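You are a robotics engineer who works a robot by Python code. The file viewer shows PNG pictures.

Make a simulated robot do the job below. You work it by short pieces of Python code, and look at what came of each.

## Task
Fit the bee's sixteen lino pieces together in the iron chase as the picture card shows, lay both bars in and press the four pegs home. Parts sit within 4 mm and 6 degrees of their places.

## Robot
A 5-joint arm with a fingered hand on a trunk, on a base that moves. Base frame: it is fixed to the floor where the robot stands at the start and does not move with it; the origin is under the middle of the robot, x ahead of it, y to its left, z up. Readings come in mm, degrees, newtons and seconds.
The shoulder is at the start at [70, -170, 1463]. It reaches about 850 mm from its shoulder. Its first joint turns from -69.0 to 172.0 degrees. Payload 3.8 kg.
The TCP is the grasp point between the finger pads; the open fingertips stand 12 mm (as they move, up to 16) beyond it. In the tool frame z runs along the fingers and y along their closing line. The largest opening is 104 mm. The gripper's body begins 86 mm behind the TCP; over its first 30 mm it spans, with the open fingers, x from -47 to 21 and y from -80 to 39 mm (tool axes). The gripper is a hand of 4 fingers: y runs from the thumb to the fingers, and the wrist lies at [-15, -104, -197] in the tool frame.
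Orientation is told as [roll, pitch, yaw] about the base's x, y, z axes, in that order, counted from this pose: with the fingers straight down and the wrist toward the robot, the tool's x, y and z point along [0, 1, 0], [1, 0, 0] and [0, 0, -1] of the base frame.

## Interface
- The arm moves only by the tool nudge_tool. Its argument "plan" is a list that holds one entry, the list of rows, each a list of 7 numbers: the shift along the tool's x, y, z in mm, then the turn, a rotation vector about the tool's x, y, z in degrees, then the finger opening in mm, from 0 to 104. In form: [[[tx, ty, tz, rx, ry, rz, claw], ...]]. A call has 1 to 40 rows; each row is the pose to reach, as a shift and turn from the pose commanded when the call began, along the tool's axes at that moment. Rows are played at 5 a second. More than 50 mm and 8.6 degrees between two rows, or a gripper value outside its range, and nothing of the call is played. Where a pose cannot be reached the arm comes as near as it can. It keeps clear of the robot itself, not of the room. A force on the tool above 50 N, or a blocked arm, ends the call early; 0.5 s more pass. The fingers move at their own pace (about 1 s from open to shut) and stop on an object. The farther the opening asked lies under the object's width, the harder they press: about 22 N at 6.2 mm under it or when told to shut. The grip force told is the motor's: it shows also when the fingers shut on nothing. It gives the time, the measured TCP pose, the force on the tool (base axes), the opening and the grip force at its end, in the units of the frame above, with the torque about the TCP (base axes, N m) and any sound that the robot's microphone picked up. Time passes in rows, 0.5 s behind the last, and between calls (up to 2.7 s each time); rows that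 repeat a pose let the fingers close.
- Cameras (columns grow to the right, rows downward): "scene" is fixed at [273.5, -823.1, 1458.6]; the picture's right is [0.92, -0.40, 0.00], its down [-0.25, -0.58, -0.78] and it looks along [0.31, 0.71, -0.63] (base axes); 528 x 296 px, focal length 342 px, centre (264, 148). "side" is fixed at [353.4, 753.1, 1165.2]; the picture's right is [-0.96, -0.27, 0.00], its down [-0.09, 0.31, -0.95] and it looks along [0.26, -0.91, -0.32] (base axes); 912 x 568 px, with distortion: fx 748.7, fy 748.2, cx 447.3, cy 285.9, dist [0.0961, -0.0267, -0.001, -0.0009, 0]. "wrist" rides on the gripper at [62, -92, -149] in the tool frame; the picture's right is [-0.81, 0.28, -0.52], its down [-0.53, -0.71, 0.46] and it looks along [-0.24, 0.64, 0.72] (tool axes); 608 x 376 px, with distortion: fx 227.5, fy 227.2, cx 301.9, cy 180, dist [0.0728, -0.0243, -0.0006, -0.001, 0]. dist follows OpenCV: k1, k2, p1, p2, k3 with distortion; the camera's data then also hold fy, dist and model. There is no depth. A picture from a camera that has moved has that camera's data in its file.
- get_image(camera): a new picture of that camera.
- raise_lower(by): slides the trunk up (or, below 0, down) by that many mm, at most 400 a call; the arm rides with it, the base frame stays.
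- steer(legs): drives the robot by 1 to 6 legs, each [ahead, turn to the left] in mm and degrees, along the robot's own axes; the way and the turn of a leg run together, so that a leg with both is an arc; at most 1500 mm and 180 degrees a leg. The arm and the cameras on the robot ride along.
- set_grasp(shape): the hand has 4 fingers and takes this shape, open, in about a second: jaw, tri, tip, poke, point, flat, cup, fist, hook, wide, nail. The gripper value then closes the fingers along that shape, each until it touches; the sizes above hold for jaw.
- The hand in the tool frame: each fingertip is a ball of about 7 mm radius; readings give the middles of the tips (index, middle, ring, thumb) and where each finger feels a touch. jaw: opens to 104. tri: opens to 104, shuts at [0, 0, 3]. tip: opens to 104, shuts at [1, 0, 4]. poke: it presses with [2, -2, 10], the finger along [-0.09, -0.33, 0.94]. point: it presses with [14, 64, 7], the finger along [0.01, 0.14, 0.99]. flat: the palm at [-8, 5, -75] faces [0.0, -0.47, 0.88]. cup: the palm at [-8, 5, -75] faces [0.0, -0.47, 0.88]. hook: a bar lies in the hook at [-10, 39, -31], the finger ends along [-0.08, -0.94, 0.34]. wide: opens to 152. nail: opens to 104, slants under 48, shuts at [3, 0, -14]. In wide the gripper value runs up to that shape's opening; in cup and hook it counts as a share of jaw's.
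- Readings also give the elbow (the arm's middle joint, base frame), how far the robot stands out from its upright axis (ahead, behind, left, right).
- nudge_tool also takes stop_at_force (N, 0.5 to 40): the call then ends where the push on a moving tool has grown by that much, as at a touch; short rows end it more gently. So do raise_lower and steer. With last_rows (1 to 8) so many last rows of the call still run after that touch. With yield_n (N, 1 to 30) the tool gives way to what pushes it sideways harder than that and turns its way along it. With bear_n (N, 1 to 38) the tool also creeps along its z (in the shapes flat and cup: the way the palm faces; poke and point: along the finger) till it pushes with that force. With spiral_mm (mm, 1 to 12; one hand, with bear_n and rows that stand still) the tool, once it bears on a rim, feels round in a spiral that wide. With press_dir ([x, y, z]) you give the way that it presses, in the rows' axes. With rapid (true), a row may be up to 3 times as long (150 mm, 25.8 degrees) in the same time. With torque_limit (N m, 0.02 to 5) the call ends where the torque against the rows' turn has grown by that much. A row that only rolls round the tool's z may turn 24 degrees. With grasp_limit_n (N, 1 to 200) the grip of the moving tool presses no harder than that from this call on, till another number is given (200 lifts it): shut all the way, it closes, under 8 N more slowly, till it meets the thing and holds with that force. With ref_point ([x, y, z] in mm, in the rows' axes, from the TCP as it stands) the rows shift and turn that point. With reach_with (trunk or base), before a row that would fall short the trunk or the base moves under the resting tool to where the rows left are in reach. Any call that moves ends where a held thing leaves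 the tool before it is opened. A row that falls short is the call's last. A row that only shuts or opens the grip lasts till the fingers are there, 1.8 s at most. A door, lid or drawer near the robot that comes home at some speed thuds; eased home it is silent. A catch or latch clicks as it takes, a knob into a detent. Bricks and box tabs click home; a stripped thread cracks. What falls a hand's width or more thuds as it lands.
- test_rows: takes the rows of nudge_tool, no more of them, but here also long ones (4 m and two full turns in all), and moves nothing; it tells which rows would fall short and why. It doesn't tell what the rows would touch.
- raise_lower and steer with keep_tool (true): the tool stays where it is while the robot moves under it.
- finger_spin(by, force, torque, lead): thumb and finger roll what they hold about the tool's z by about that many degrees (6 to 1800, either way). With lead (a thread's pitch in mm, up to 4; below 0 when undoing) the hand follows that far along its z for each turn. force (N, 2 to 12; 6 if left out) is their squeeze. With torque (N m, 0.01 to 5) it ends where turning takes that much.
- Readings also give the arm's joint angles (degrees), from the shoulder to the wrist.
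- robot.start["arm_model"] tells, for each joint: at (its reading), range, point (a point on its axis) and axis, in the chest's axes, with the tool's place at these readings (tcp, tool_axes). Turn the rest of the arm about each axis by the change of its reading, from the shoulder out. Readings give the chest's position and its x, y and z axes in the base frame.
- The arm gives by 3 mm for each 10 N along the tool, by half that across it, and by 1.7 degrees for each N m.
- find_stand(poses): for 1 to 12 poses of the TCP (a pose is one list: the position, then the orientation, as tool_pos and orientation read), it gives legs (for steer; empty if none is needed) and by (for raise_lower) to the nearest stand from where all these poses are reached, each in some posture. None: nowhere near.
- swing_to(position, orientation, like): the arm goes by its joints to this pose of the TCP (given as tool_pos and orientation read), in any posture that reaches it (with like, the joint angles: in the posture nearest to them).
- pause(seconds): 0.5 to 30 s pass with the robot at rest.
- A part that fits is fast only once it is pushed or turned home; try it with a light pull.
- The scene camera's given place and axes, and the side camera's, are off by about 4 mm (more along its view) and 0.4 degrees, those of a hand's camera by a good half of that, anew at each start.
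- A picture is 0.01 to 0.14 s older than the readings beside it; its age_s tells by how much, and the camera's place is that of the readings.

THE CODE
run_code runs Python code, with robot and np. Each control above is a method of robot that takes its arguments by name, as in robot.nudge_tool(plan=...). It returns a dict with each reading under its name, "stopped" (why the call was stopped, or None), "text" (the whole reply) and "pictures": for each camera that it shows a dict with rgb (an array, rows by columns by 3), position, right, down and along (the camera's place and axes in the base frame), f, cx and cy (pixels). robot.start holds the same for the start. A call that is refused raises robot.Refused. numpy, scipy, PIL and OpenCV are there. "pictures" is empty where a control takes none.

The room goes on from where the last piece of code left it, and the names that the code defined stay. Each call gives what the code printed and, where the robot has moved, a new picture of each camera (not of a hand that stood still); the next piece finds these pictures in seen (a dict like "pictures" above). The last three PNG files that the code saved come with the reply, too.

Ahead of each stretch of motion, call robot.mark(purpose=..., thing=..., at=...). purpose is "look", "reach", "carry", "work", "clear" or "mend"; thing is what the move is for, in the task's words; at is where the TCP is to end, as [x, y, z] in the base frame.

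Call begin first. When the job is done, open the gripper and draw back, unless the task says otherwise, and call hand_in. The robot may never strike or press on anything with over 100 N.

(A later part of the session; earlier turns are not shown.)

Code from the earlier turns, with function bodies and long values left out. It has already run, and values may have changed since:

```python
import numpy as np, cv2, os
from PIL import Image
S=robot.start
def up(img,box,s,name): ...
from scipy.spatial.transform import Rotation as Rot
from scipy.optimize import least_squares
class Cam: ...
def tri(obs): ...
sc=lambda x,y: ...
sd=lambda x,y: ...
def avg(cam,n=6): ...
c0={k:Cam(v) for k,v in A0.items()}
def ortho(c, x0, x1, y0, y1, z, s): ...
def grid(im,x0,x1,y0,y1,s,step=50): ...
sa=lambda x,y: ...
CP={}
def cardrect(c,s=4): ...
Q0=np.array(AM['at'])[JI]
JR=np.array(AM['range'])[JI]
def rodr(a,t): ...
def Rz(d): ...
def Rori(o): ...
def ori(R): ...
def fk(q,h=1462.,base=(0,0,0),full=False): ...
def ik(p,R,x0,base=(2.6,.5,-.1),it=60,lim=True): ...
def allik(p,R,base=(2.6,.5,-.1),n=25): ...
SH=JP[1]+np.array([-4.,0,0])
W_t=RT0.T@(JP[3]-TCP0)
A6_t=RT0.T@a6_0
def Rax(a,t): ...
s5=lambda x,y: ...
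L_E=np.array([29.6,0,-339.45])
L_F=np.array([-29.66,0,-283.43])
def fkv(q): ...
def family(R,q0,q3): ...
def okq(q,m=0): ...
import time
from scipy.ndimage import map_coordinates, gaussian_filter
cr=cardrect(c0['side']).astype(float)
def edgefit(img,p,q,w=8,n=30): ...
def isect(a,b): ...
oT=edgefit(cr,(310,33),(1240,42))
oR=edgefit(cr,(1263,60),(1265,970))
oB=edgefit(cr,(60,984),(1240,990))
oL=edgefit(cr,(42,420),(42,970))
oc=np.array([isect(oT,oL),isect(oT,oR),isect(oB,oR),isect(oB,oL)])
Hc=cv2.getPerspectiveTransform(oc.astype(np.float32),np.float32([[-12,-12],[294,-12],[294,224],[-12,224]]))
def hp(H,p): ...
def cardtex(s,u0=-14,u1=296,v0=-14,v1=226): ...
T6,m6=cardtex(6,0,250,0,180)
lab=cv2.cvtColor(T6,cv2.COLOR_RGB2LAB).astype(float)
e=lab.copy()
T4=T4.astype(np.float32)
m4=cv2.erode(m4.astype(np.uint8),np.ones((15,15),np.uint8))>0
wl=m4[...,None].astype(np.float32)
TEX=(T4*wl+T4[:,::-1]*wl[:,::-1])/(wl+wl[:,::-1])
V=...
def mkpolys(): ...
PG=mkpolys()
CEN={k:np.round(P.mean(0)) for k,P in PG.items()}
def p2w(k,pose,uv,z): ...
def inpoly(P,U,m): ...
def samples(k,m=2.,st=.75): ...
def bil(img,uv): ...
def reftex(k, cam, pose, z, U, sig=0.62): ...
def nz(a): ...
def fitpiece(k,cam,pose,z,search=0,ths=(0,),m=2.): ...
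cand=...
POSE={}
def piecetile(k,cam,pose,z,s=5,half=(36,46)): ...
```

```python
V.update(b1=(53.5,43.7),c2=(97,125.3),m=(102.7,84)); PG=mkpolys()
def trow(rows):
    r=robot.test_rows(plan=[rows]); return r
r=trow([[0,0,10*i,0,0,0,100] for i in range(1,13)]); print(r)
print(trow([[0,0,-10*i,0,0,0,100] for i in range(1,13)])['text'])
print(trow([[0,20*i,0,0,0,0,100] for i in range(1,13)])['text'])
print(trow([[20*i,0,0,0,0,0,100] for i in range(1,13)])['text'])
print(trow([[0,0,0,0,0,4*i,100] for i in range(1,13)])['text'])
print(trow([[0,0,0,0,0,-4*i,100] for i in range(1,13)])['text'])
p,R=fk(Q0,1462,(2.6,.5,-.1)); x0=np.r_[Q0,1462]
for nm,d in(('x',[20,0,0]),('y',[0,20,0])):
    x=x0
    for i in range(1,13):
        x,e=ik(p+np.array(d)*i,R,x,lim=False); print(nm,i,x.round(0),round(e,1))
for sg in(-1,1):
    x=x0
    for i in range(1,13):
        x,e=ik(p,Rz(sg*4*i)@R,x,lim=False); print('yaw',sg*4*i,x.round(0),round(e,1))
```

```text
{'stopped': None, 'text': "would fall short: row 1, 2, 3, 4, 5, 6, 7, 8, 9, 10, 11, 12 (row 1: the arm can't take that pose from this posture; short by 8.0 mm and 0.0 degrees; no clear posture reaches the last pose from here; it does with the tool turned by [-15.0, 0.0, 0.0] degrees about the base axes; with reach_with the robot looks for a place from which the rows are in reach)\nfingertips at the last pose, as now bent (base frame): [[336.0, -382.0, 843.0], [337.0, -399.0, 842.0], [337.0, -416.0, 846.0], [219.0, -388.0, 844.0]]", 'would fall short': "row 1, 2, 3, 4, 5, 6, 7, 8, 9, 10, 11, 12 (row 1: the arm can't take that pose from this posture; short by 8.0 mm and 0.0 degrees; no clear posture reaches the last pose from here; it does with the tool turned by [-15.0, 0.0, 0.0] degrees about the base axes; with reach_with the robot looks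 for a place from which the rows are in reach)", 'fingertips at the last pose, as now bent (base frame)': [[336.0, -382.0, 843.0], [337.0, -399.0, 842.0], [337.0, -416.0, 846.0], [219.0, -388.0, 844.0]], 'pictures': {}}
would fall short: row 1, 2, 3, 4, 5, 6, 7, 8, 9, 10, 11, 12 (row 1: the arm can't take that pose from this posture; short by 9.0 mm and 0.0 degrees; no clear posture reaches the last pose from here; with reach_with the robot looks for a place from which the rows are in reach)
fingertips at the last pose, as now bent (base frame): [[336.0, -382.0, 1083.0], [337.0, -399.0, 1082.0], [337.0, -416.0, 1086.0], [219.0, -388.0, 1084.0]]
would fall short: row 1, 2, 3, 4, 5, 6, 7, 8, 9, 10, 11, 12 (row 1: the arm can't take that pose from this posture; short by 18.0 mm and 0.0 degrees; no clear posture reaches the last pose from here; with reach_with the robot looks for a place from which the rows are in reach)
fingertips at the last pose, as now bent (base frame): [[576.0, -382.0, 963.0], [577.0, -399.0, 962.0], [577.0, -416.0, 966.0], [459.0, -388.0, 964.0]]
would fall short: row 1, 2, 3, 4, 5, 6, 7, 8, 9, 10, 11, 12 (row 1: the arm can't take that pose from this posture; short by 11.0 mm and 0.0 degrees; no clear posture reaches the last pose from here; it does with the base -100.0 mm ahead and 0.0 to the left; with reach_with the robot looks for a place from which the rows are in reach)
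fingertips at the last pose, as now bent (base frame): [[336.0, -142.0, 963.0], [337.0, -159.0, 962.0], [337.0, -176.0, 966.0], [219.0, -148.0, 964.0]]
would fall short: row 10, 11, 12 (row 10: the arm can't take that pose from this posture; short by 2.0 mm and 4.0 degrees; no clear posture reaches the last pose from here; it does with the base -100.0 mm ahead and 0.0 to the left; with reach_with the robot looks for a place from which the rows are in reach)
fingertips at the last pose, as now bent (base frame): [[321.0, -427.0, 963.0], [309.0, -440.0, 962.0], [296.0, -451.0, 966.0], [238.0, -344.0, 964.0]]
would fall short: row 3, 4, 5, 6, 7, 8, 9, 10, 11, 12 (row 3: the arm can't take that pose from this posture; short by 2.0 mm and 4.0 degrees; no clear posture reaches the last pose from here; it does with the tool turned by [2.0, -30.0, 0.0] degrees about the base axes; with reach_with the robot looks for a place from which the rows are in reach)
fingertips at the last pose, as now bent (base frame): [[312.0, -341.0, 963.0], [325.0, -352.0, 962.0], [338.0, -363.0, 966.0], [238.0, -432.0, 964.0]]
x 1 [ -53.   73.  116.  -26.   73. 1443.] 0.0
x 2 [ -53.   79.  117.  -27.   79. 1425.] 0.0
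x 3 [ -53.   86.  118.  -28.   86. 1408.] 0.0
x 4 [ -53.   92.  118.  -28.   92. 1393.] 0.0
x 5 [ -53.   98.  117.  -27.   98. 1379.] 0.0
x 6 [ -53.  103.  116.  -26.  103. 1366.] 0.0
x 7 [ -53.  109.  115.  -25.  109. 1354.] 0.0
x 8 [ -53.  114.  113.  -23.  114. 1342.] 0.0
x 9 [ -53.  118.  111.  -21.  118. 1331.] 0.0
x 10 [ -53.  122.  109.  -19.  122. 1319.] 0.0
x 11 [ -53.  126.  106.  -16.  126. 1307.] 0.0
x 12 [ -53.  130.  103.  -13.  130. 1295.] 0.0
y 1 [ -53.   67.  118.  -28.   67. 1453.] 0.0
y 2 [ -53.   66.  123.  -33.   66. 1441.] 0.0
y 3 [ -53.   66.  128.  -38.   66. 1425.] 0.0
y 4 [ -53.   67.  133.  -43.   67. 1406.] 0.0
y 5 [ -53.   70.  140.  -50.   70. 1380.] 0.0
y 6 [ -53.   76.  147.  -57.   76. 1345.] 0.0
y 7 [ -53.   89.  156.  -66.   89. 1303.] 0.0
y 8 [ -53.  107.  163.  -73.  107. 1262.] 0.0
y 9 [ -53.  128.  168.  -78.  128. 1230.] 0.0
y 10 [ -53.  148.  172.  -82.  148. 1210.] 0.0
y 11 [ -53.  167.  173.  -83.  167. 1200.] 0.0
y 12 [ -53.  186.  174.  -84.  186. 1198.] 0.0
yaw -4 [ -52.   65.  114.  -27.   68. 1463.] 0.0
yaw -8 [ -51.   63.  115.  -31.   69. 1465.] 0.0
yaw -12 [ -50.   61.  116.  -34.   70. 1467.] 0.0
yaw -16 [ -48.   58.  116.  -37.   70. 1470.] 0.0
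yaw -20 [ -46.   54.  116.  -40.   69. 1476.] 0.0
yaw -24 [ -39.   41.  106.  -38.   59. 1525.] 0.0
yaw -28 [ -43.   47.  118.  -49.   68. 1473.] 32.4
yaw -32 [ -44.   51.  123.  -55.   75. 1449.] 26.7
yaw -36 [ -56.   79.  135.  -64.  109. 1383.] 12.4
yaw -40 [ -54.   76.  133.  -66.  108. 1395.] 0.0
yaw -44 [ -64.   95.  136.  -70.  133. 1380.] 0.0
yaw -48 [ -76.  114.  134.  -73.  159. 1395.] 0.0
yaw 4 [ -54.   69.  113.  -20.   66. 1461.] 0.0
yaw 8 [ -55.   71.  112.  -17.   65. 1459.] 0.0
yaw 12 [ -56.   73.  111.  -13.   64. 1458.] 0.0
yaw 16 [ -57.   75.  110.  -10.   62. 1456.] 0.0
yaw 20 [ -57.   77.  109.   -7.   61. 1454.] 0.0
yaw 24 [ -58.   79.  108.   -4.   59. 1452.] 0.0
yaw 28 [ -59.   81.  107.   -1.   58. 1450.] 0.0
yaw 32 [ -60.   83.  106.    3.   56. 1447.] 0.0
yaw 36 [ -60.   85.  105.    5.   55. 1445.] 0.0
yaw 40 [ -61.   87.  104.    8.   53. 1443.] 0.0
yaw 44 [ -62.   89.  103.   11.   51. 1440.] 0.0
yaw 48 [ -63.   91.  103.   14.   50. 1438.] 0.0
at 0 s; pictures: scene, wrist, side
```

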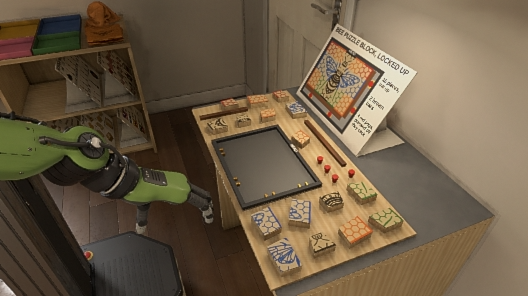

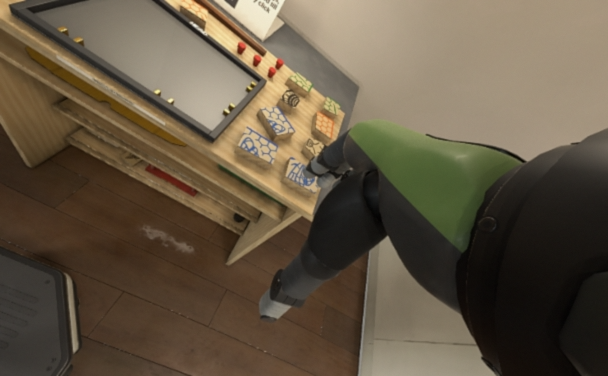

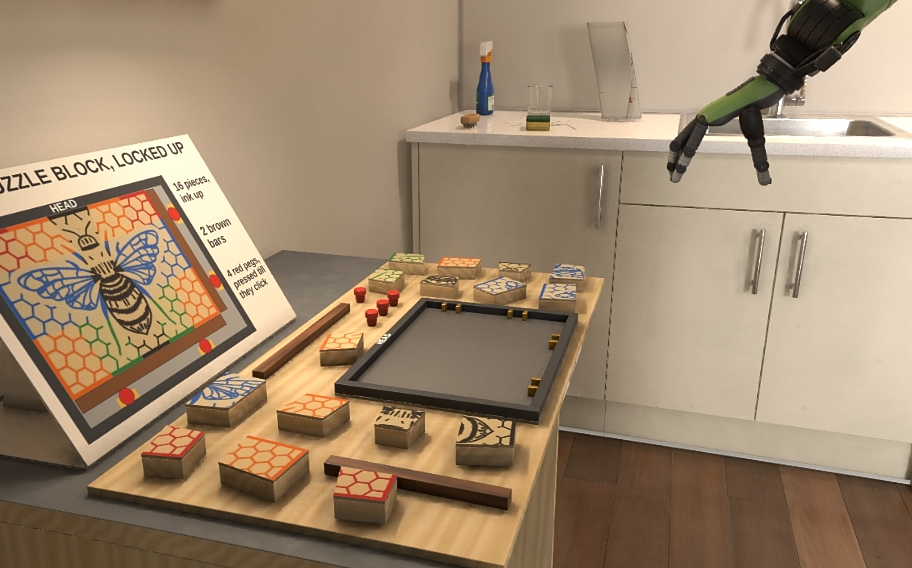

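```python
rng=np.random.default_rng(1)
LIB=[]
for yaw in np.arange(-179,180,2.):
    a0=rng.uniform(-62,165,30000); a3=rng.uniform(12,140,30000)
    if abs(yaw)<12: a0[:15000]=-53+rng.normal(0,abs(yaw)*1.0,15000)
    q=family(Rori([0,0,yaw]),a0,a3); p,Rt,E,W=fkv(q); h=790-p[:,2]
    ok=okq(q,5)&(h<1425)&(h>850)&(E[:,2]+h>930)&(np.hypot(p[:,0],p[:,1])>300)&(q[:,1]>-5)
    LIB.append(np.c_[q,h,p[:,:2],np.full(len(q),yaw)][ok])
LIB=np.vstack(LIB); LR=np.hypot(LIB[:,6],LIB[:,7]); LA=np.degrees(np.arctan2(LIB[:,7],LIB[:,6])); LY=(LIB[:,8]-LA+180)%360-180
print(LIB.shape)
def pl(mask,val,lo,hi):
    im=np.full((650,720,3),255,np.uint8); o=np.where(mask)[0]; o=o[np.argsort(val[o])]
    col=cv2.applyColorMap(np.clip((val[o]-lo)/(hi-lo)*255,0,255).astype(np.uint8)[:,None],cv2.COLORMAP_JET)[:,0,::-1]
    im[(950-LR[o]).astype(int).clip(0,649),((LY[o]+180)*2).astype(int).clip(0,719)]=col
    for r in range(400,950,100): cv2.line(im,(0,950-r),(720,950-r),(90,90,90),1); cv2.putText(im,str(r),(2,948-r),0,.5,(0,0,0),1)
    for a in range(-135,180,45): cv2.line(im,(2*a+360,0),(2*a+360,650),(90,90,90),1); cv2.putText(im,str(a),(2*a+362,14),0,.5,(0,0,0),1)
    return im
m1=(LA>-65)
Image.fromarray(np.vstack([np.hstack([pl(m1,LIB[:,5],900,1450),pl(m1,LA,-100,0)]),np.hstack([pl(LA>-120,LIB[:,5],900,1450),pl(LA>-120,LA,-100,0)])])).save('a.png')
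def rows_for(poses,p0,R0,claw):
    out=[]
    for i,(p,R) in enumerate(poses):
        c=claw[i] if hasattr(claw,'__len__') else claw
        out.append([*map(float,R0.T@(p-p0)),*map(float,Rot.from_matrix(R0.T@R).as_rotvec(degrees=True)),float(c)])
    return out
B0=(2.6+2,.5,-.1); p,R=fk(Q0,1462,B0)
for qt in([-50,110,100,20,20],[40,40,80,-70,0],[10,60,100,-90,-60],[-20,70,100,-60,120]):
    ps=[fk(Q0+(np.array(qt)-Q0)*s,1462,B0) for s in np.linspace(0,1,31)[1:]]
    print(qt,ps[-1][0],ori(ps[-1][1]),trow(rows_for(ps,p,R,100))['text'][:200])
```

```text
(941945, 9)
[-50, 110, 100, 20, 20] [ 445.7  -397.87 1100.24] [-30.52   8.98  87.5 ] every row is in reach
fingertips at the last pose, as now bent (base frame): [[444.0, -341.0, 1086.0], [460.0, -340.0, 1094.0], [472.0, -338.0, 1105.0], [444.0, -456.0, 1108.0]]
[40, 40, 80, -70, 0] [ 626.86 -570.41 1276.06] [-31.16 -17.84 -17.94] every row is in reach
fingertips at the last pose, as now bent (base frame): [[682.0, -584.0, 1289.0], [676.0, -598.0, 1297.0], [669.0, -609.0, 1308.0], [574.0, -554.0, 1257.0]]
[10, 60, 100, -90, -60] [ 430.28 -650.23 1270.93] [-90.39  49.56  -9.65] every row is in reach
fingertips at the last pose, as now bent (base frame): [[463.0, -659.0, 1223.0], [476.0, -662.0, 1233.0], [490.0, -660.0, 1245.0], [393.0, -646.0, 1316.0]]
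[-20, 70, 100, -60, 120] [ 457.44 -602.08 1127.35] [ 24.86 -20.64 -76.85] every row is in reach
fingertips at the last pose, as now bent (base frame): [[477.0, -653.0, 1148.0], [463.0, -661.0, 1141.0], [447.0, -666.0, 1137.0], [446.0, -549.0, 1105.0]]
at 0 s; pictures: scene, wrist, side, a.png
```

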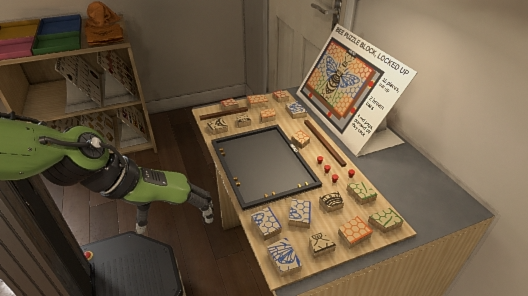

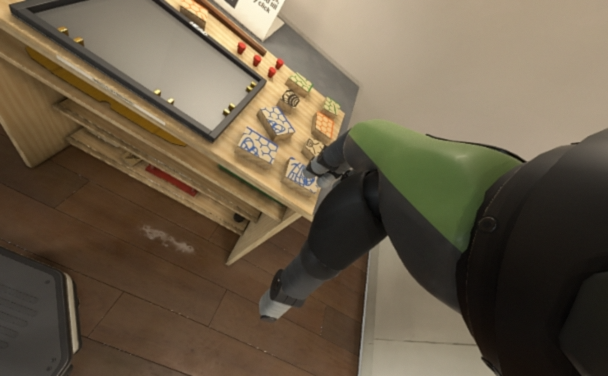

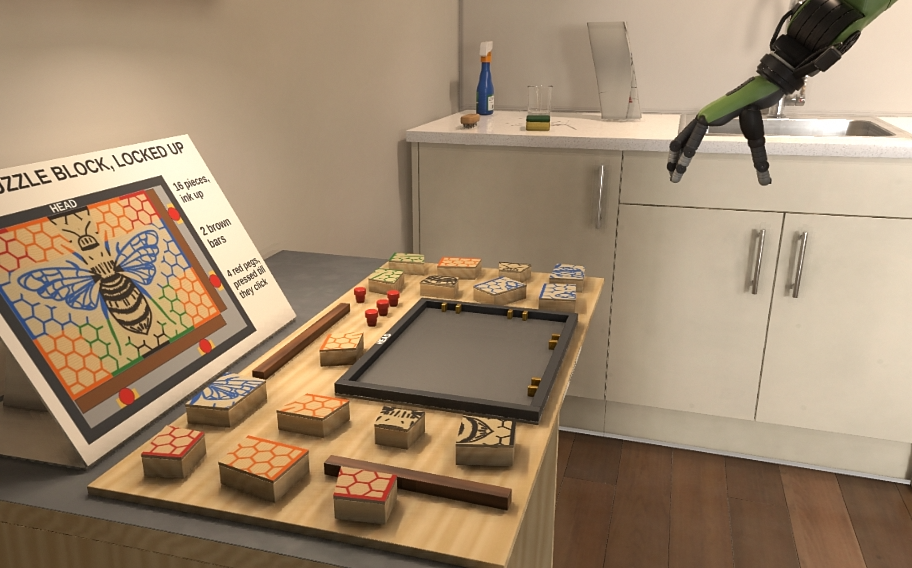

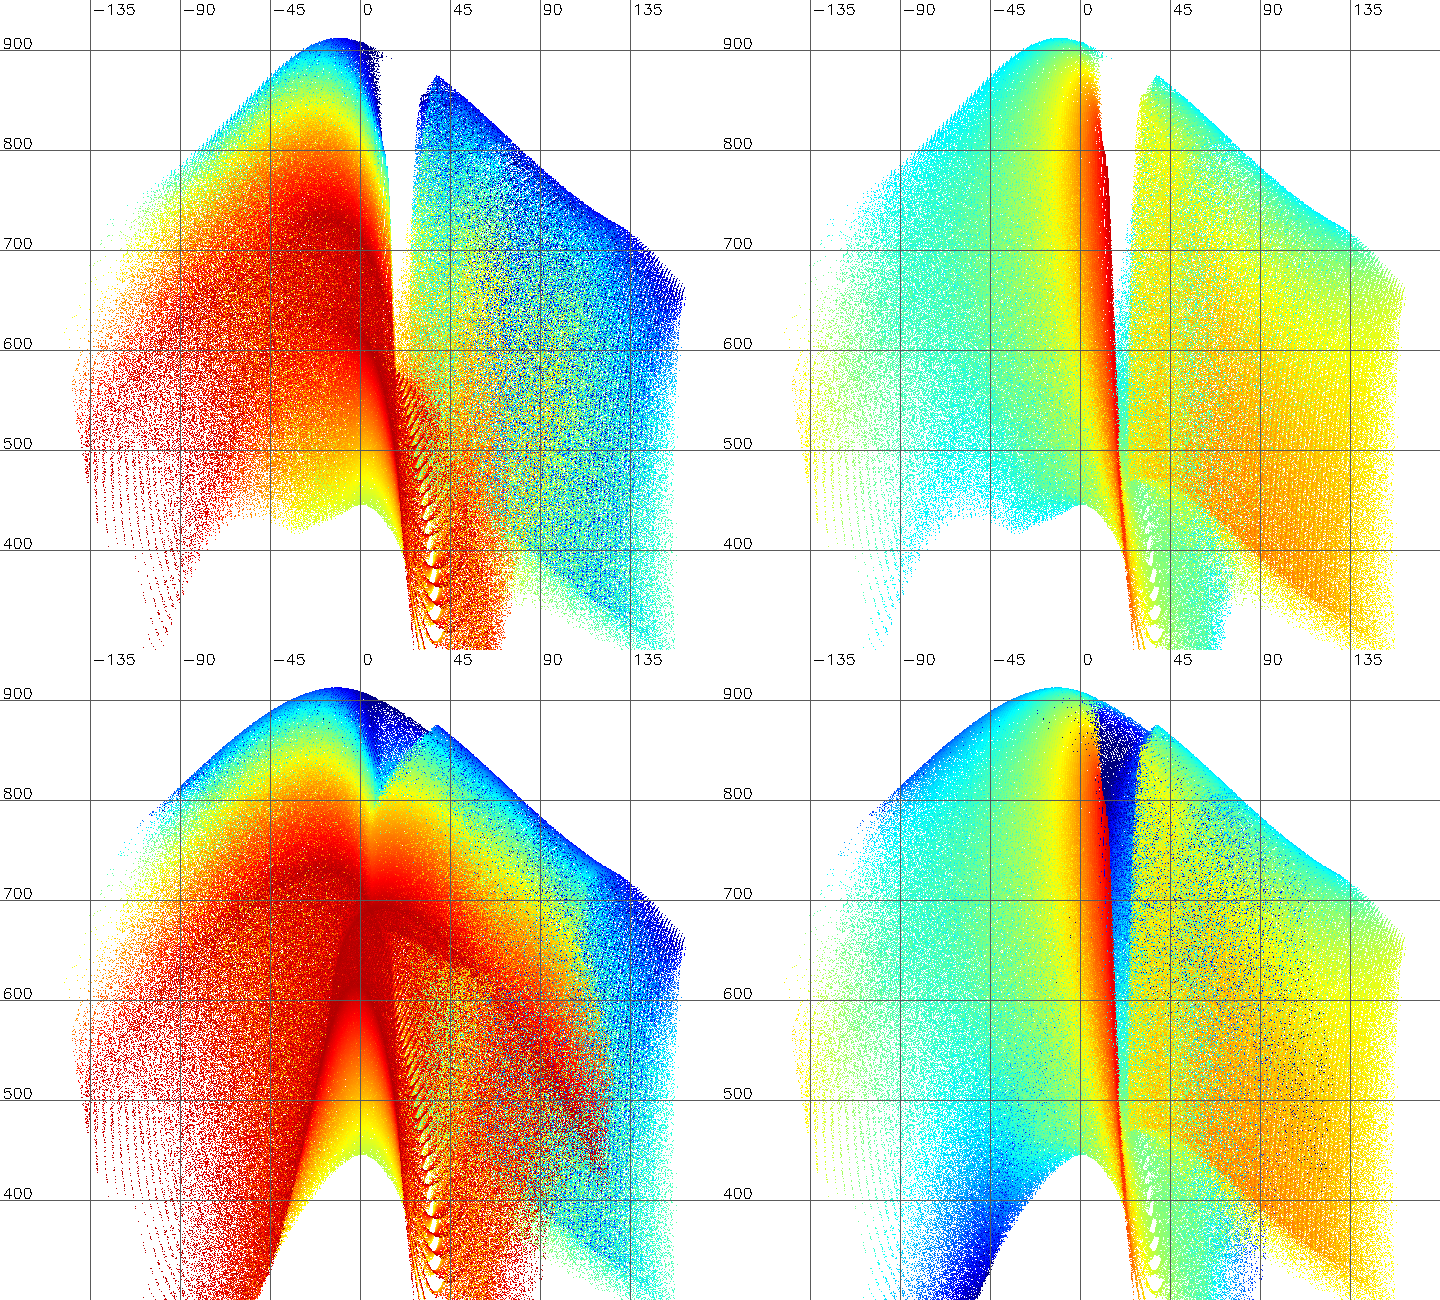

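```python
SHX=np.array([0.,0,0])
G0=np.arange(-64,168,.25)
def ikall(p,R):
    """tool pose in the robot frame -> list of (q,h)"""
    Wp=p+R@W_t; a6=R@A6_t; ny=np.array([0,-1.,0]); out=[]
    Ra=RA0; b=np.einsum('nji,j->ni',Ra,a6); q1=(np.degrees(np.arctan2(-b[:,1],-b[:,2]))+23)%180-23
    R1=Ra@Rax(np.array([-1.,0,0]),np.radians(q1)); a3=-R1[:,:,1]; E=R1@L_E; d=Wp[:2]-SH[:2]
    with np.errstate(all='ignore'): wz=-(a3[:,:2]@d)/a3[:,2]
    F=np.c_[d[0]-E[:,0],d[1]-E[:,1],wz-E[:,2]]; res=np.linalg.norm(F,axis=1)-np.linalg.norm(L_F)
    for i in np.where((res[:-1]*res[1:]<0)&(np.abs(q1[:-1]-q1[1:])<30))[0]:
        t=res[i]/(res[i]-res[i+1]); f=R1[i].T@F[i]*(1-t)+t*R1[i+1].T@F[i+1]
        q3=np.degrees(np.arctan2(f[0],-f[2])-np.arctan2(L_F[0],-L_F[2]))
        if not 0<q3<146: continue
        q=family(R,np.array(G0[i]+.25*t),np.array(q3)); pp=fkv(q)[0]
        if np.linalg.norm(pp[:2]-p[:2])<4: out.append(np.r_[q,p[2]-pp[2]])
    return out
RA0=Rax(np.array([0,-1.,0]),np.radians(G0))
def cond(x):
    pp,RR,ps,ax=fk(x[:5],0,(0,0,0),True)
    J=np.zeros((6,6)); J[:3,:5]=np.cross(ax,pp-ps).T*np.pi/180; J[3:,:5]=200*ax.T*np.pi/180; J[2,5]=5
    return np.abs(np.linalg.inv(J)[:,:2]).max()   # deg (or 5 mm of trunk) per mm sideways
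CN=np.array([-0.868,0.02,0.496]); CN/=np.linalg.norm(CN)
def cardclear(X):
    d=(X-CP['BR'])@CN; oy=np.maximum(np.maximum(X[...,1]-250,-225-X[...,1]),0); oz=np.maximum(X[...,2]-1040,0)
    return np.sqrt(np.maximum(d,0)**2+oy**2+oz**2)
def options(p,R,bxy,heads=np.arange(-30,141,3.),hmax=1430):
    out=[]
    for ph in heads:
        Rb=Rz(ph); pr=Rb.T@(p-[bxy[0],bxy[1],0])
        if not -110<np.degrees(np.arctan2(pr[1],pr[0]))<0: continue
        for x in ikall(pr,Rb.T@R):
            q=x[:5]
            if not(okq(q,5) and 880<x[5]<hmax and q[1]>2 and 15<q[2]<135 and abs(q[3])<108): continue
            _,_,E,W=fkv(q); E=Rb@E+[*bxy,x[5]]; W=Rb@W+[*bxy,x[5]]
            if E[2]<930 or min(cardclear(E),cardclear(W),cardclear((E+W)/2))<85: continue
            c=cond(x)
            if c<1.2: out.append(np.r_[x,ph,c])
    return np.array(out).reshape(-1,8)
CH=np.array([680.,23.5,-1.5])  # chase: inner far-left corner, turn
def c2w(uv,z=0.):
    uv=np.asarray(uv,float); a=-uv[...,1]; b=-uv[...,0]; t=np.radians(CH[2])
    return np.stack([CH[0]+a*np.cos(t)-b*np.sin(t),CH[1]+a*np.sin(t)+b*np.cos(t),np.full(a.shape,z)],-1)
ORDER=['redL','otL','head','otR','redR','boL','wingL','thorax','abd','wingR','boR','obL','grL','tail','grR','obR']
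t0=time.time()
for bxy in([90,-120],[130,-120]):
    print(bxy)
    for k in ORDER:
        ps=POSE[k][1]; s=k.ljust(7)
        for yw in(0,90,-90):
            a=options(np.r_[ps[:2],786],Rori([0,0,ps[2]+yw]),bxy); b=options(c2w(CEN[k]+([0,18] if yw==0 else [18,0]),789),Rori([0,0,CH[2]+yw]),bxy)
            f=lambda a:('%2d[%4d..%4d]'%(len(a),a[:,6].min(),a[:,6].max()) if len(a) else ' -'.ljust(14))
            s+=' | %3d %s %s'%(yw,f(a),f(b))
        print(s)
print(time.time()-t0)
```

```text
[90, -120]
redL    |   0 18[  66.. 120] 18[  57.. 108] |  90  2[  75..  78] 23[  42.. 108] | -90  7[  84.. 102]  1[  63..  63]
otL     |   0  4[  30..  81] 13[  51..  87] |  90 21[  42.. 114] 24[  36.. 105] | -90  4[  60..  69]  2[  57..  60]
head    |   0  4[  21..  30] 12[  42..  75] |  90 13[   0..  36] 24[  30..  99] | -90  -              2[  54..  57]
otR     |   0  1[  72..  72] 11[  33..  63] |  90  8[  66..  87] 24[  27..  96] | -90  1[  63..  63]  1[  51..  51]
redR    |   0  -             11[  24..  54] |  90  -             23[  24..  93] | -90 13[  72.. 111]  2[  45..  48]
boL     |   0  1[  30..  30] 13[  60..  96] |  90 12[  18..  51] 20[  39..  96] | -90  -              1[  63..  63]
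wingL   |   0  3[  -3..   3] 10[  54..  81] |  90  1[   0..   0] 21[  33..  93] | -90 13[  -9..  27]  1[  60..  60]
thorax  |   0 18[  51.. 102]  9[  45..  69] |  90  1[  63..  63] 22[  30..  93] | -90 11[  72.. 102]  1[  54..  54]
abd     |   0  3[  36..  42]  5[  54..  66] |  90  3[  45..  51] 21[  27..  87] | -90  -              1[  57..  57]
wingR   |   0  -              7[  39..  57] |  90  8[  60..  81] 19[  24..  90] | -90  -              1[  51..  51]
boR     |   0  5[   3..  15]  8[  27..  48] |  90  -             17[  21..  96] | -90  -              1[  48..  48]
obL     |   0  -              4[  81..  90] |  90  5[  24..  36] 18[  39..  90] | -90  4[  18..  27]  -            
grL     |   0 12[  33..  66]  -             |  90  -             19[  33..  87] | -90  8[  57..  78]  -            
tail    |   0 11[  84.. 114]  -             |  90 16[  57.. 102] 13[  27..  84] | -90  -              -            
grR     |   0  -              -             |  90  4[  30..  39] 11[  21..  84] | -90  -              1[  54..  54]
obR     |   0  6[  78..  93]  -             |  90 23[  60.. 138] 11[  15..  84] | -90  -              1[  51..  51]
[130, -120]
redL    |   0 17[  66.. 114] 14[  60..  99] |  90  2[  75..  78] 20[  39..  96] | -90  8[  87.. 108]  1[  63..  63]
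otL     |   0 15[  33..  75] 10[  54..  81] |  90 22[  39.. 105] 22[  33..  96] | -90  2[  60..  63]  1[  60..  60]
head    |   0  4[  21..  30]  9[  45..  69] |  90 12[  -3..  30] 22[  30..  93] | -90  -              1[  54..  54]
otR     |   0  1[  72..  72]  9[  36..  60] |  90  8[  69..  90] 26[  24..  99] | -90  1[  63..  63]  1[  51..  51]
redR    |   0  -              8[  27..  48] |  90  1[  87..  87] 17[  21..  93] | -90 19[  66.. 132]  2[  45..  48]
boL     |   0  1[  30..  30]  8[  69..  90] |  90 10[  18..  45] 18[  39..  90] | -90  -              -            
wingL   |   0  4[  -9..   0]  4[  69..  78] |  90  -             19[  33..  87] | -90 11[  -6..  24]  -            
thorax  |   0 17[  54.. 102]  5[  54..  66] |  90  2[  63..  66] 21[  27..  87] | -90 12[  78.. 111]  1[  57..  57]
abd     |   0  3[  33..  39]  -             |  90  3[  36..  42] 15[  27..  84] | -90  -              -            
wingR   |   0  1[  75..  75]  -             |  90  7[  63..  81] 13[  21..  84] | -90  -              1[  54..  54]
boR     |   0  5[   0..  12]  4[  33..  42] |  90  -             12[  18..  87] | -90  -              1[  48..  48]
obL     |   0  -              -             |  90  5[  21..  33] 14[  51..  90] | -90  4[  12..  21]  -            
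grL     |   0 18[  24..  75]  -             |  90  -             11[  45..  84] | -90  9[  51..  90]  -            
tail    |   0  5[  99.. 111]  -             |  90 11[  72.. 102]  8[  36..  84] | -90  -              -            
grR     |   0  -              -             |  90  6[  24..  39]  7[  24..  81] | -90  4[  30..  39]  1[  57..  57]
obR     |   0  7[  78..  96]  -             |  90 23[  63.. 138]  7[  15..  81] | -90  1[  78..  78]  1[  51..  51]
12.283844947814941
at 0 s; pictures: none, as the robot has not moved
```

```python
def show(p,R,bxy,heads=np.arange(-10,121,4.)):
    for ph in heads:
        Rb=Rz(ph); pr=Rb.T@(p-[bxy[0],bxy[1],0])
        for x in ikall(pr,Rb.T@R):
            if okq(x[:5]) and 900<x[5]<1487: print('  ',ph,x.round(0),round(cond(x),2))
b=[90,-120]
print('otR -93'); show(np.r_[POSE['otR'][1][:2],786],Rori([0,0,-93.5]),b)
print('place redR -90'); show(c2w(CEN['redR']+[18,0],789),Rori([0,0,-91.5]),b)
print('place thorax 0'); show(c2w(CEN['thorax']+[0,18],789),Rori([0,0,-1.5]),b,np.arange(-10,121,6.))
print('place thorax 90'); show(c2w(CEN['thorax']+[18,0],789),Rori([0,0,88.5]),b,np.arange(-10,121,8.))
```

```text
otR -93
   70.0 [  35.   27.   40. -108.  141. 1298.] 0.5
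   74.0 [  40.   29.   17.  -92.  142. 1343.] 0.32
place redR -90
   46.0 [   5.   28.   69. -100.  128. 1372.] 0.37
   50.0 [   8.   27.   50.  -85.  131. 1434.] 0.37
   54.0 [  13.   27.   30.  -71.  133. 1474.] 0.36
place thorax 0
   38.0 [   0.   26.  135. -107.   46. 1130.] 0.89
   44.0 [ -14.   32.  128.  -91.   60. 1206.] 0.5
   50.0 [ -23.   39.  123.  -82.   73. 1248.] 0.37
   56.0 [ -32.   45.  120.  -76.   86. 1272.] 0.31
   62.0 [ -41.   51.  119.  -72.  100. 1286.] 0.34
   68.0 [ -51.   59.  119.  -70.  117. 1288.] 0.58
place thorax 90
   30.0 [ -35.  133.  114.   21.   89. 1020.] 0.46
   38.0 [ -49.  117.  110.   11.   76. 1138.] 0.21
   46.0 [ -55.  103.  105.    9.   68. 1204.] 0.2
   54.0 [ -58.   90.   99.   11.   61. 1254.] 0.2
   62.0 [ -59.   78.   92.   14.   56. 1295.] 0.2
   70.0 [ -59.   67.   84.   18.   51. 1333.] 0.19
   78.0 [ -58.   56.   73.   24.   48. 1367.] 0.17
   86.0 [ -54.   47.   60.   32.   45. 1399.] 0.15
   94.0 [ -49.   39.   42.   43.   43. 1427.] 0.19
   102.0 [ -41.   32.   17.   58.   42. 1438.] 0.24
at 0 s; pictures: none, as the robot has not moved
```

```python
HEADS=np.arange(-21,130,3.)
BASES=[(x,y) for x in(30,70,110) for y in(-190,-140,-90)]
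ALLOW={k:[0,90,-90] for k in ORDER}; ALLOW['head']=[0]; ALLOW['wingL']=[0,90,-90]
OPT={}
def jobposes(k,yw):
    ps=POSE[k][1]
    return (np.r_[ps[:2],786],Rori([0,0,ps[2]+yw])),(c2w(CEN[k]+([0,18] if yw==0 else [18,0]),789),Rori([0,0,CH[2]+yw]))
t0=time.time()
for k in ORDER:
    for yw in ALLOW[k]:
        for j,(p,R) in enumerate(jobposes(k,yw)):
            OPT[k,yw,j]=np.vstack([(lambda o:np.c_[o,np.tile(b,(len(o),1))])(options(p,R,b,HEADS,1442)) for b in BASES])
print(time.time()-t0)
wrap=lambda a:(a+180)%360-180
def tcost(A,B):
    dq=np.abs(A[:,None,:5]-B[None,:,:5]); c=.4*dq.max(-1)+.15*dq.sum(-1)+.2*np.abs(A[:,None,5]-B[None,:,5])
    d=B[None,:,8:10]-A[:,None,8:10]; L=np.hypot(d[...,0],d[...,1]); a=np.degrees(np.arctan2(d[...,1],d[...,0])); p1=A[:,None,6]; p2=B[None,:,6]
    tt=np.minimum(np.abs(wrap(a-p1))+np.abs(wrap(p2-a)),np.abs(wrap(a+180-p1))+np.abs(wrap(p2-a-180)))
    dp=np.abs(p1-p2)
    return c+np.where(L>3,110+1.2*tt+.3*L,np.where(dp>.7,35+1.2*dp,0))
def scost(A):
    m=np.minimum(A[:,:5]-JR[:,0],JR[:,1]-A[:,:5]).min(1)
    return 70*np.maximum(A[:,7]-.2,0)+5*np.maximum(14-m,0)+1.5*np.maximum(A[:,2]-122,0)+1.5*np.maximum(30-A[:,2],0)+.8*np.maximum(A[:,5]-1415,0)+.2*np.maximum(1050-A[:,5],0)
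def dp(order,start):
    prev=start[None]; pc=np.zeros(1); back=[]
    for k in order:
        St=[];C=[];Bk=[]
        for yw in ALLOW[k]:
            A,B=OPT[k,yw,0],OPT[k,yw,1]
            if not len(A) or not len(B): continue
            M=pc[:,None]+tcost(prev,A); ia=M.argmin(0); ca=M.min(0)+scost(A)
            M=ca[:,None]+tcost(A,B); ib=M.argmin(0); cb=M.min(0)+2*scost(B)+(60 if yw==-90 else 0)
            St.append(B);C.append(cb);Bk+=[(yw,A[ib[i]],B[i],ia[ib[i]]) for i in range(len(B))]
        prev=np.vstack(St); pc=np.concatenate(C); back.append(Bk)
    i=pc.argmin(); tot=pc[i]; plan=[]
    for k,Bk in zip(order[::-1],back[::-1]):
        yw,a,b,i=Bk[i]; plan.append((k,yw,a,b))
    return tot,plan[::-1]
tot,PLAN=dp(ORDER,np.r_[Q0,1462,0,0,2.6,.5]); print(tot)
def pplan(PLAN):
    for k,yw,a,b in PLAN: print(k.ljust(7),str(yw).rjust(3),a[:7].round().astype(int),a[7].round(2),a[8:].astype(int),'|',b[:7].round().astype(int),b[7].round(2),b[8:].astype(int))
pplan(PLAN)
```

```text
44.648218393325806
4521.29216283361
redL      0 [ -52   76   76    8   84 1281  105] 0.19 [  70 -190] | [  -6   36  101  -83   75 1271   66] 0.35 [  70 -190]
otL     -90 [  24   34   50 -100  122 1302   66] 0.43 [  70 -190] | [  26   26   31  -90  139 1399   66] 0.28 [  70 -190]
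head      0 [  -4   30   69  -86  123 1408   36] 0.38 [  70 -190] | [ -47   47   84  -49  124 1395   90] 0.47 [  70 -190]
otR      90 [   2   37   45  -48   92 1425   90] 0.49 [  70 -190] | [ -52   50   47   42   51 1375   90] 0.16 [  70 -190]
redR    -90 [ -52  106   34   60  101 1011   90] 0.77 [  70 -190] | [  13   27   50  -91  133 1408   54] 0.34 [  70 -190]
boL      90 [ -41   47  101  -66  114 1352   54] 0.34 [  70 -190] | [ -46  120  111    3   94 1113   54] 0.22 [  70 -190]
wingL     0 [ -51  130  106   36   53 1106    6] 0.29 [  70 -190] | [ -31   44  110  -78  100 1312   75] 0.32 [  70 -190]
thorax    0 [ -52  105  103   -5   95 1178   75] 0.2 [  70 -190] | [ -39   48  106  -68  107 1334   75] 0.33 [  70 -190]
abd       0 [  13   32   63  -99  121 1335   42] 0.32 [  70 -190] | [ -44   51  120  -78  113 1291   75] 0.3 [  70 -190]
wingR    90 [  25   38   44  -59   69 1301   75] 0.39 [  70 -190] | [ -52   44   55   34   45 1411   90] 0.17 [  70 -190]
boR       0 [ -56   29   41   52   26 1424   90] 0.2 [  70 -190] | [ -34   46  117  -71   87 1286   54] 0.31 [  70 -190]
obL      90 [   9   36   71  -93  106 1311   33] 0.33 [  70 -190] | [ -51  107  121  -14   85 1169   60] 0.23 [  70 -190]
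grL       0 [ -58   87   39   68   63 1158   60] 0.35 [  70 -190] | [ -39   47  130  -94  109 1249   78] 0.34 [  70 -190]
tail     90 [ -52  102  117  -15   87 1185   78] 0.24 [  70 -190] | [ -52  108  124   -9   75 1170   48] 0.22 [  70 -190]
grR      90 [  25   41   43  -82  100 1288   39] 0.37 [  70 -190] | [ -50  115  124   -4   75 1146   39] 0.21 [  70 -190]
obR      90 [ -52  119   78   15  116 1089   78] 0.22 [  70 -190] | [ -50  116  121    2   71 1146   33] 0.2 [  70 -190]
at 0 s; pictures: none, as the robot has not moved
```

```python
def build(bases,order=ORDER,heads=HEADS):
    for k in order:
        for yw in ALLOW[k]:
            for j,(p,R) in enumerate(jobposes(k,yw)):
                OPT[k,yw,j]=np.vstack([(lambda o:np.c_[o,np.tile(b,(len(o),1))])(options(p,R,b,heads,1442)) for b in bases])
RES={}
for b in[(x,y) for x in(60,75,90) for y in(-210,-190,-170,-150)]:
    build([b])
    try:
        RES[b]=dp(ORDER,np.r_[Q0,1462,90,0,b]); print(b,round(RES[b][0]),[p[1] for p in RES[b][1]],round(max(max(p[2][7],p[3][7]) for p in RES[b][1]),2))
    except Exception as e: print(b,'none')
bb=min(RES,key=lambda b:RES[b][0]); pplan(RES[bb][1])
```

```text
(60, -210) none
(60, -190) none
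(60, -170) 4250 [0, -90, 0, 90, -90, 90, 0, 0, 0, 90, 0, 90, 0, 90, 90, 90] 0.84
(60, -150) 4174 [0, -90, 0, 90, -90, 90, 0, 0, 0, 90, 0, 90, 0, 90, 90, 90] 0.59
(75, -210) 4334 [0, -90, 0, 90, -90, 90, 0, 0, 0, 90, 0, 90, 0, 90, 90, 90] 0.91
(75, -190) 4234 [0, -90, 0, 90, -90, 90, 0, 0, 0, 90, 0, 90, 0, 90, 90, 90] 0.62
(75, -170) 4249 [0, -90, 0, 90, -90, 90, 0, 0, 90, 90, 0, 90, 0, 90, 90, 90] 0.91
(75, -150) 4234 [0, -90, 0, 90, -90, 90, 0, 0, 0, 90, 0, 90, 0, 90, 90, 90] 0.51
(90, -210) 4298 [0, -90, 0, 90, -90, 90, 0, 0, 90, 90, 0, 90, 0, 90, 90, 90] 0.78
(90, -190) 4297 [0, -90, 0, 90, -90, 90, 0, 0, 0, 90, 0, 90, 0, 90, 90, 90] 0.42
(90, -170) 4348 [0, -90, 0, 90, -90, 90, 0, 0, 0, 90, 0, 90, 0, 90, 90, 90] 0.38
(90, -150) none
redL      0 [ -53   94   89    4   90 1217   90] 0.2 [  60 -150] | [  -8   36   98  -77   74 1294   63] 0.35 [  60 -150]
otL     -90 [  23   34   51  -99  120 1306   63] 0.41 [  60 -150] | [  24   27   35  -90  137 1400   63] 0.27 [  60 -150]
head      0 [  -1   32   63  -82  119 1407   33] 0.37 [  60 -150] | [ -41   48   87  -50  111 1384   78] 0.43 [  60 -150]
otR      90 [   1   37   67  -63   83 1363   78] 0.4 [  60 -150] | [ -52   49   38   51   50 1364   90] 0.18 [  60 -150]
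redR    -90 [ -52  101   35   58   96 1050   90] 0.59 [  60 -150] | [  13   28   50  -90  129 1404   51] 0.33 [  60 -150]
boL      90 [ -40   47   95  -59  111 1366   51] 0.37 [  60 -150] | [ -47  118  109    6   89 1123   51] 0.21 [  60 -150]
wingL     0 [ -55  128   98   42   49 1124    6] 0.27 [  60 -150] | [ -31   44  111  -75   96 1306   69] 0.32 [  60 -150]
thorax    0 [ -51  109  105   -3   93 1164   69] 0.2 [  60 -150] | [ -38   49  106  -65  103 1329   69] 0.33 [  60 -150]
abd       0 [  14   33   62  -98  117 1324   39] 0.34 [  60 -150] | [ -41   51  121  -77  103 1279   66] 0.3 [  60 -150]
wingR    90 [  26   36   60  -71   61 1238   66] 0.4 [  60 -150] | [ -51  113  106   14   73 1159   39] 0.19 [  60 -150]
boR       0 [ -53  123  111   23   57 1140   15] 0.22 [  60 -150] | [ -12   27  116  -76   47 1257   33] 0.5 [  60 -150]
obL      90 [  11   36   57  -81  105 1345   33] 0.32 [  60 -150] | [ -50  110  121   -9   83 1160   54] 0.22 [  60 -150]
grL       0 [ -57   94   34   76   65 1099   54] 0.49 [  60 -150] | [ -45   51  130  -88  113 1254   75] 0.31 [  60 -150]
tail     90 [ -53   99  117  -13   81 1199   75] 0.23 [  60 -150] | [ -52  112  122   -4   74 1161   42] 0.21 [  60 -150]
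grR      90 [  28   43   44  -83   94 1251   36] 0.46 [  60 -150] | [ -52  113  119    2   71 1160   36] 0.2 [  60 -150]
obR      90 [ -52  113   79   14  109 1122   78] 0.21 [  60 -150] | [ -48  121  118   10   71 1126   27] 0.22 [  60 -150]
at 0 s; pictures: none, as the robot has not moved
```

```python
LOG=[]; VIEWS=[]; ST=dict(S); ST.pop('pictures')
def upd(r,name='',quiet=False):
    global ST
    d={k:v for k,v in r.items() if k!='pictures'}; d['name']=name; LOG.append(d); ST=d
    if not quiet: print(name,'t',d['t'],'p',d['tool_pos'],'o',d['orientation'],'F',d['wrist_force'],'w',d['gripper_width'],d['finger_force'],'h',d['chest position'][2],'b',d['robot x, y, heading'],('STOP '+str(d['stopped'])) if d['stopped'] else '',{k:v for k,v in d.items() if k not in S and k not in('name',)} or '')
    return r
LOG.append(ST)
def tool(d=None):
    d=d or ST; return np.array(d['tool_pos'],float),Rori(d['orientation'])
def snap(tag,cams=('wrist',),n=3):
    out={}
    for c in cams:
        p=avg(c,n); cm=Cam(p); out[c]=cm; VIEWS.append(dict(tag=tag,name=c,cam=cm,st=ST))
    return out
for k in c0: VIEWS.append(dict(tag='start',name=k,cam=c0[k],st=ST))
robot.mark(purpose='reach',thing='red corner piece (top left of the picture)',at=[577,228,786])
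r=upd(robot.set_grasp(shape='tri'),'tri'); print(r['fingertips'])
r=upd(robot.steer(legs=[[57,45]]),'arc1'); print(r['text'])
v=snap('arc1',('wrist','side','scene'))
```

```text
tri t 0.9 p [278.0, -388.1, 965.8] o [0.1, 0.1, 0.0] F [0.2, 0.8, 0.4] w 102.1 0.1 h 1462.0 b [2.6, 0.5, -0.1]  
[[8.2, 57.6, 3.2], [-8.6, 57.9, 4.6], [-24.9, -6.6, -50.3], [-0.2, -58.8, 2.7]]
arc1 t 3.5 p [523.3, -56.2, 964.2] o [0.0, -0.1, 45.2] F [0.7, -0.5, 0.1] w 102.1 0.0 h 1463.1 b [49.8, 21.9, 45.1]  
t: 3.5
tool_pos: [523.3, -56.2, 964.2]
orientation: [0.0, -0.1, 45.2]
wrist_force: [0.7, -0.5, 0.1]
torque: [0.0, 0.02, 0.04]
gripper_width: 102.1
finger_force: 0.0
shape: tri
fingertips: [[8.2, 57.6, 3.2], [-8.6, 57.9, 4.6], [-24.9, -7.2, -55.7], [0.8, -59.8, 1.4]]
joint angles: [-53.0, 67.2, 0.0, 113.5, 0.0, -23.5, 67.2]
elbow: [380.7, -331.4, 1361.0]
trunk travel left (down, up): [-915.0, 25.0]
robot x, y, heading: [49.8, 21.9, 45.1]
stands out: [353.0, 272.0, 309.0, 558.0]
chest position: [51.0, 20.4, 1463.1]
chest axes: [[0.7046, 0.7096, 0.0007], [-0.7096, 0.7046, 0.0004], [-0.0002, -0.0008, 1.0]]
at 4 s; pictures: scene, wrist, side
```

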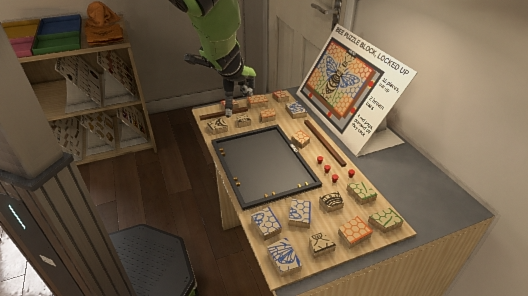

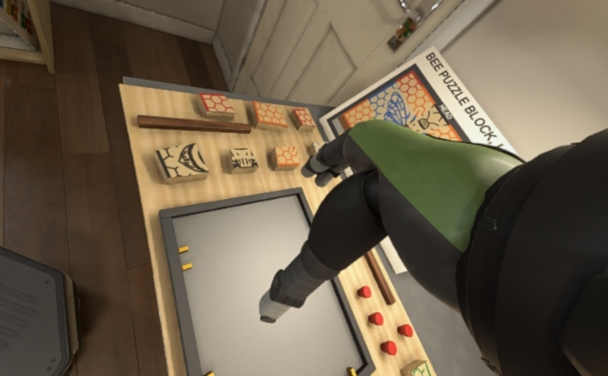

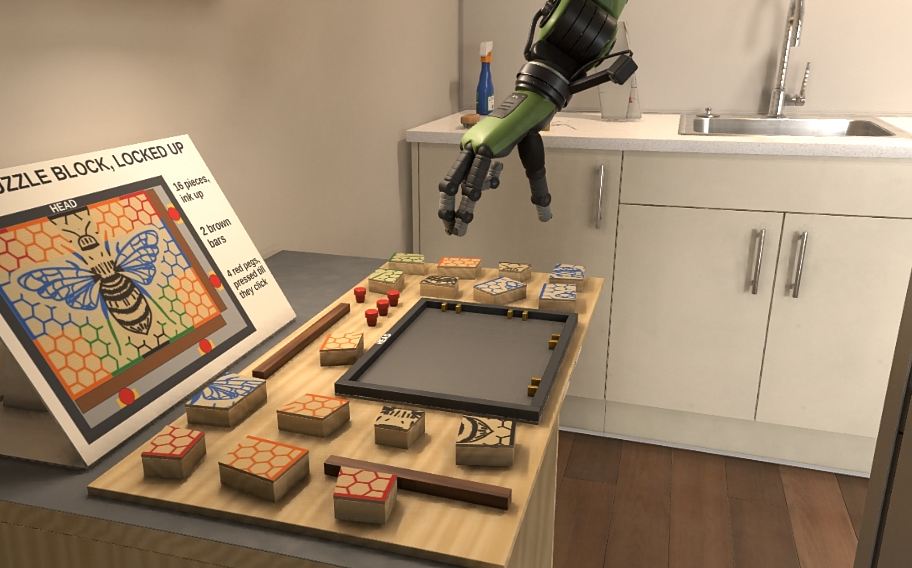

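```python
def tipsW(d=None):
    d=d or ST; p,R=tool(d); return p+np.array(d['fingertips'])@R.T
def zoom(cam,box,s,pts=(),rad=7,polys=()):
    x0,y0,x1,y1=map(int,box); x0=max(x0,0);y0=max(y0,0)
    a=cv2.resize(np.ascontiguousarray(cam.img[y0:y1,x0:x1]),None,fx=s,fy=s,interpolation=cv2.INTER_CUBIC)
    f=lambda X:((cam.proj(X)-[x0,y0]+.5)*s-.5)
    for X in pts:
        cv2.circle(a,tuple(np.round(f(X)*16).astype(int).tolist()),int(16*s*rad*cam.fx/((X-cam.C)@cam.R[2])),(255,255,0),1,cv2.LINE_AA,4)
    for P in polys: cv2.polylines(a,[np.round(f(P)*16).astype(np.int32)],True,(0,255,255),1,cv2.LINE_AA,4)
    return a
def hcat(L):
    H=max(a.shape[0] for a in L); return np.hstack([np.pad(a,((0,H-a.shape[0]),(0,4),(0,0))) for a in L])
def save(a,n='a'): Image.fromarray(a).save(n+'.png')
save(hcat([zoom(v['side'],(425,130,565,245),6,tipsW()),zoom(c0['side'],(655,100,785,195),6,tipsW(LOG[0]))]),'a')
save(hcat([zoom(v['wrist'],(240,120,390,340),4,tipsW()),zoom(v['scene'],(205,55,275,125),8,tipsW())]),'b')
for V_ in VIEWS:
    if V_['name']=='wrist':
        p,R=tool(V_['st']); print(R.T@(V_['cam'].C-p),(V_['cam'].R@R).round(4).tolist())
```

```text
[  60.76  -93.06 -149.23] [[-0.8098, 0.2739, -0.5188], [-0.5334, -0.7121, 0.4566], [-0.2444, 0.6465, 0.7227]]
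[  60.71  -93.29 -150.96] [[-0.8112, 0.274, -0.5167], [-0.5315, -0.7139, 0.456], [-0.2439, 0.6445, 0.7247]]
at 4 s; pictures: a.png, b.png
```

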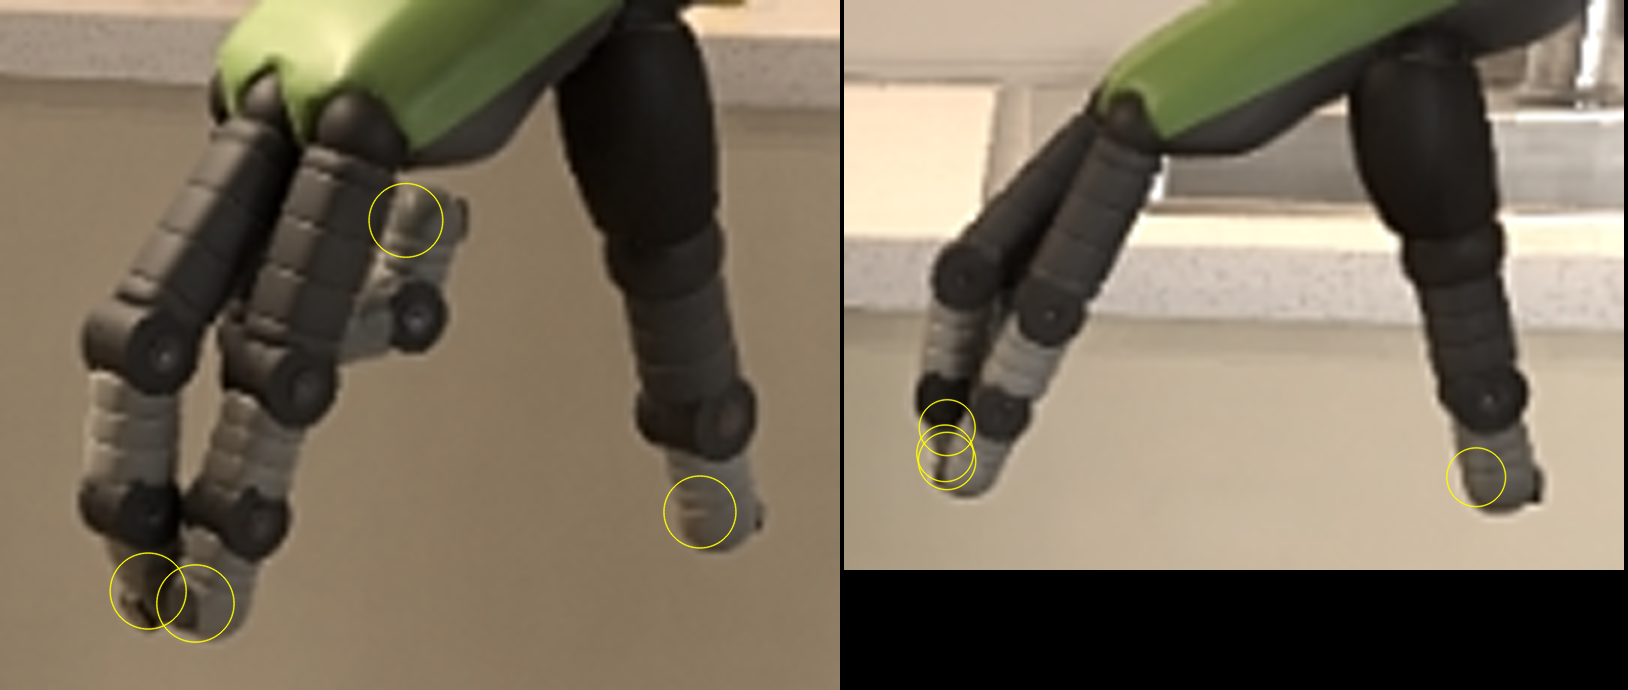

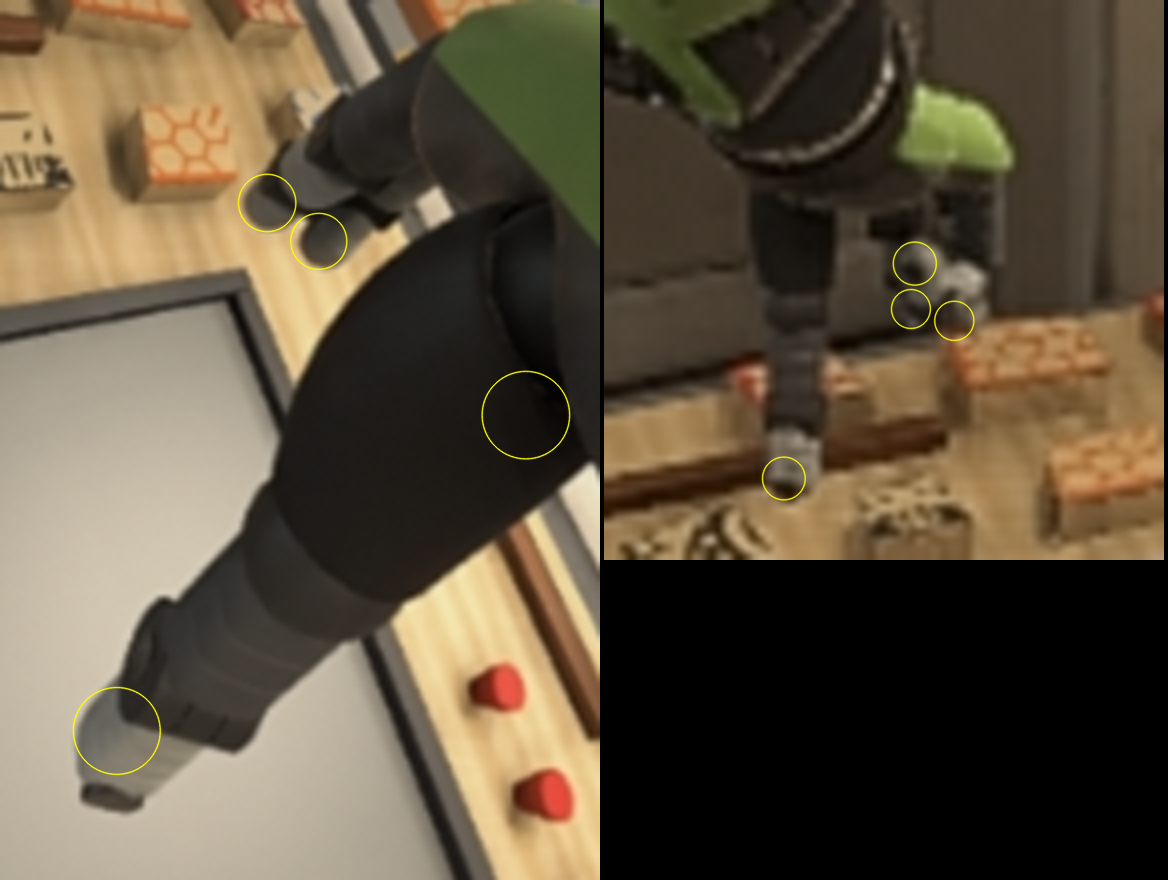

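```python
r=upd(robot.steer(legs=[[58,45],[-238,0]]),'stand'); print(r['joint angles'],r['chest position'],r['chest axes'],r['stands out'])
v=snap('stand',('wrist','side','scene'))
```

```text
stand t 8.0 p [462.5, 110.9, 965.0] o [0.0, 0.1, 90.1] F [0.2, -0.3, 0.0] w 102.1 0.1 h 1462.5 b [73.2, -163.6, 90.2]  
[-53.0, 67.2, 0.0, 113.5, 0.0, -23.5, 67.2] [73.9, -165.0, 1462.5] [[-0.0001, 1.0, -0.0007], [-1.0, -0.0001, 0.0002], [0.0002, 0.0007, 1.0]] [354.0, 272.0, 309.0, 558.0]
at 8 s; pictures: scene, wrist, side
```

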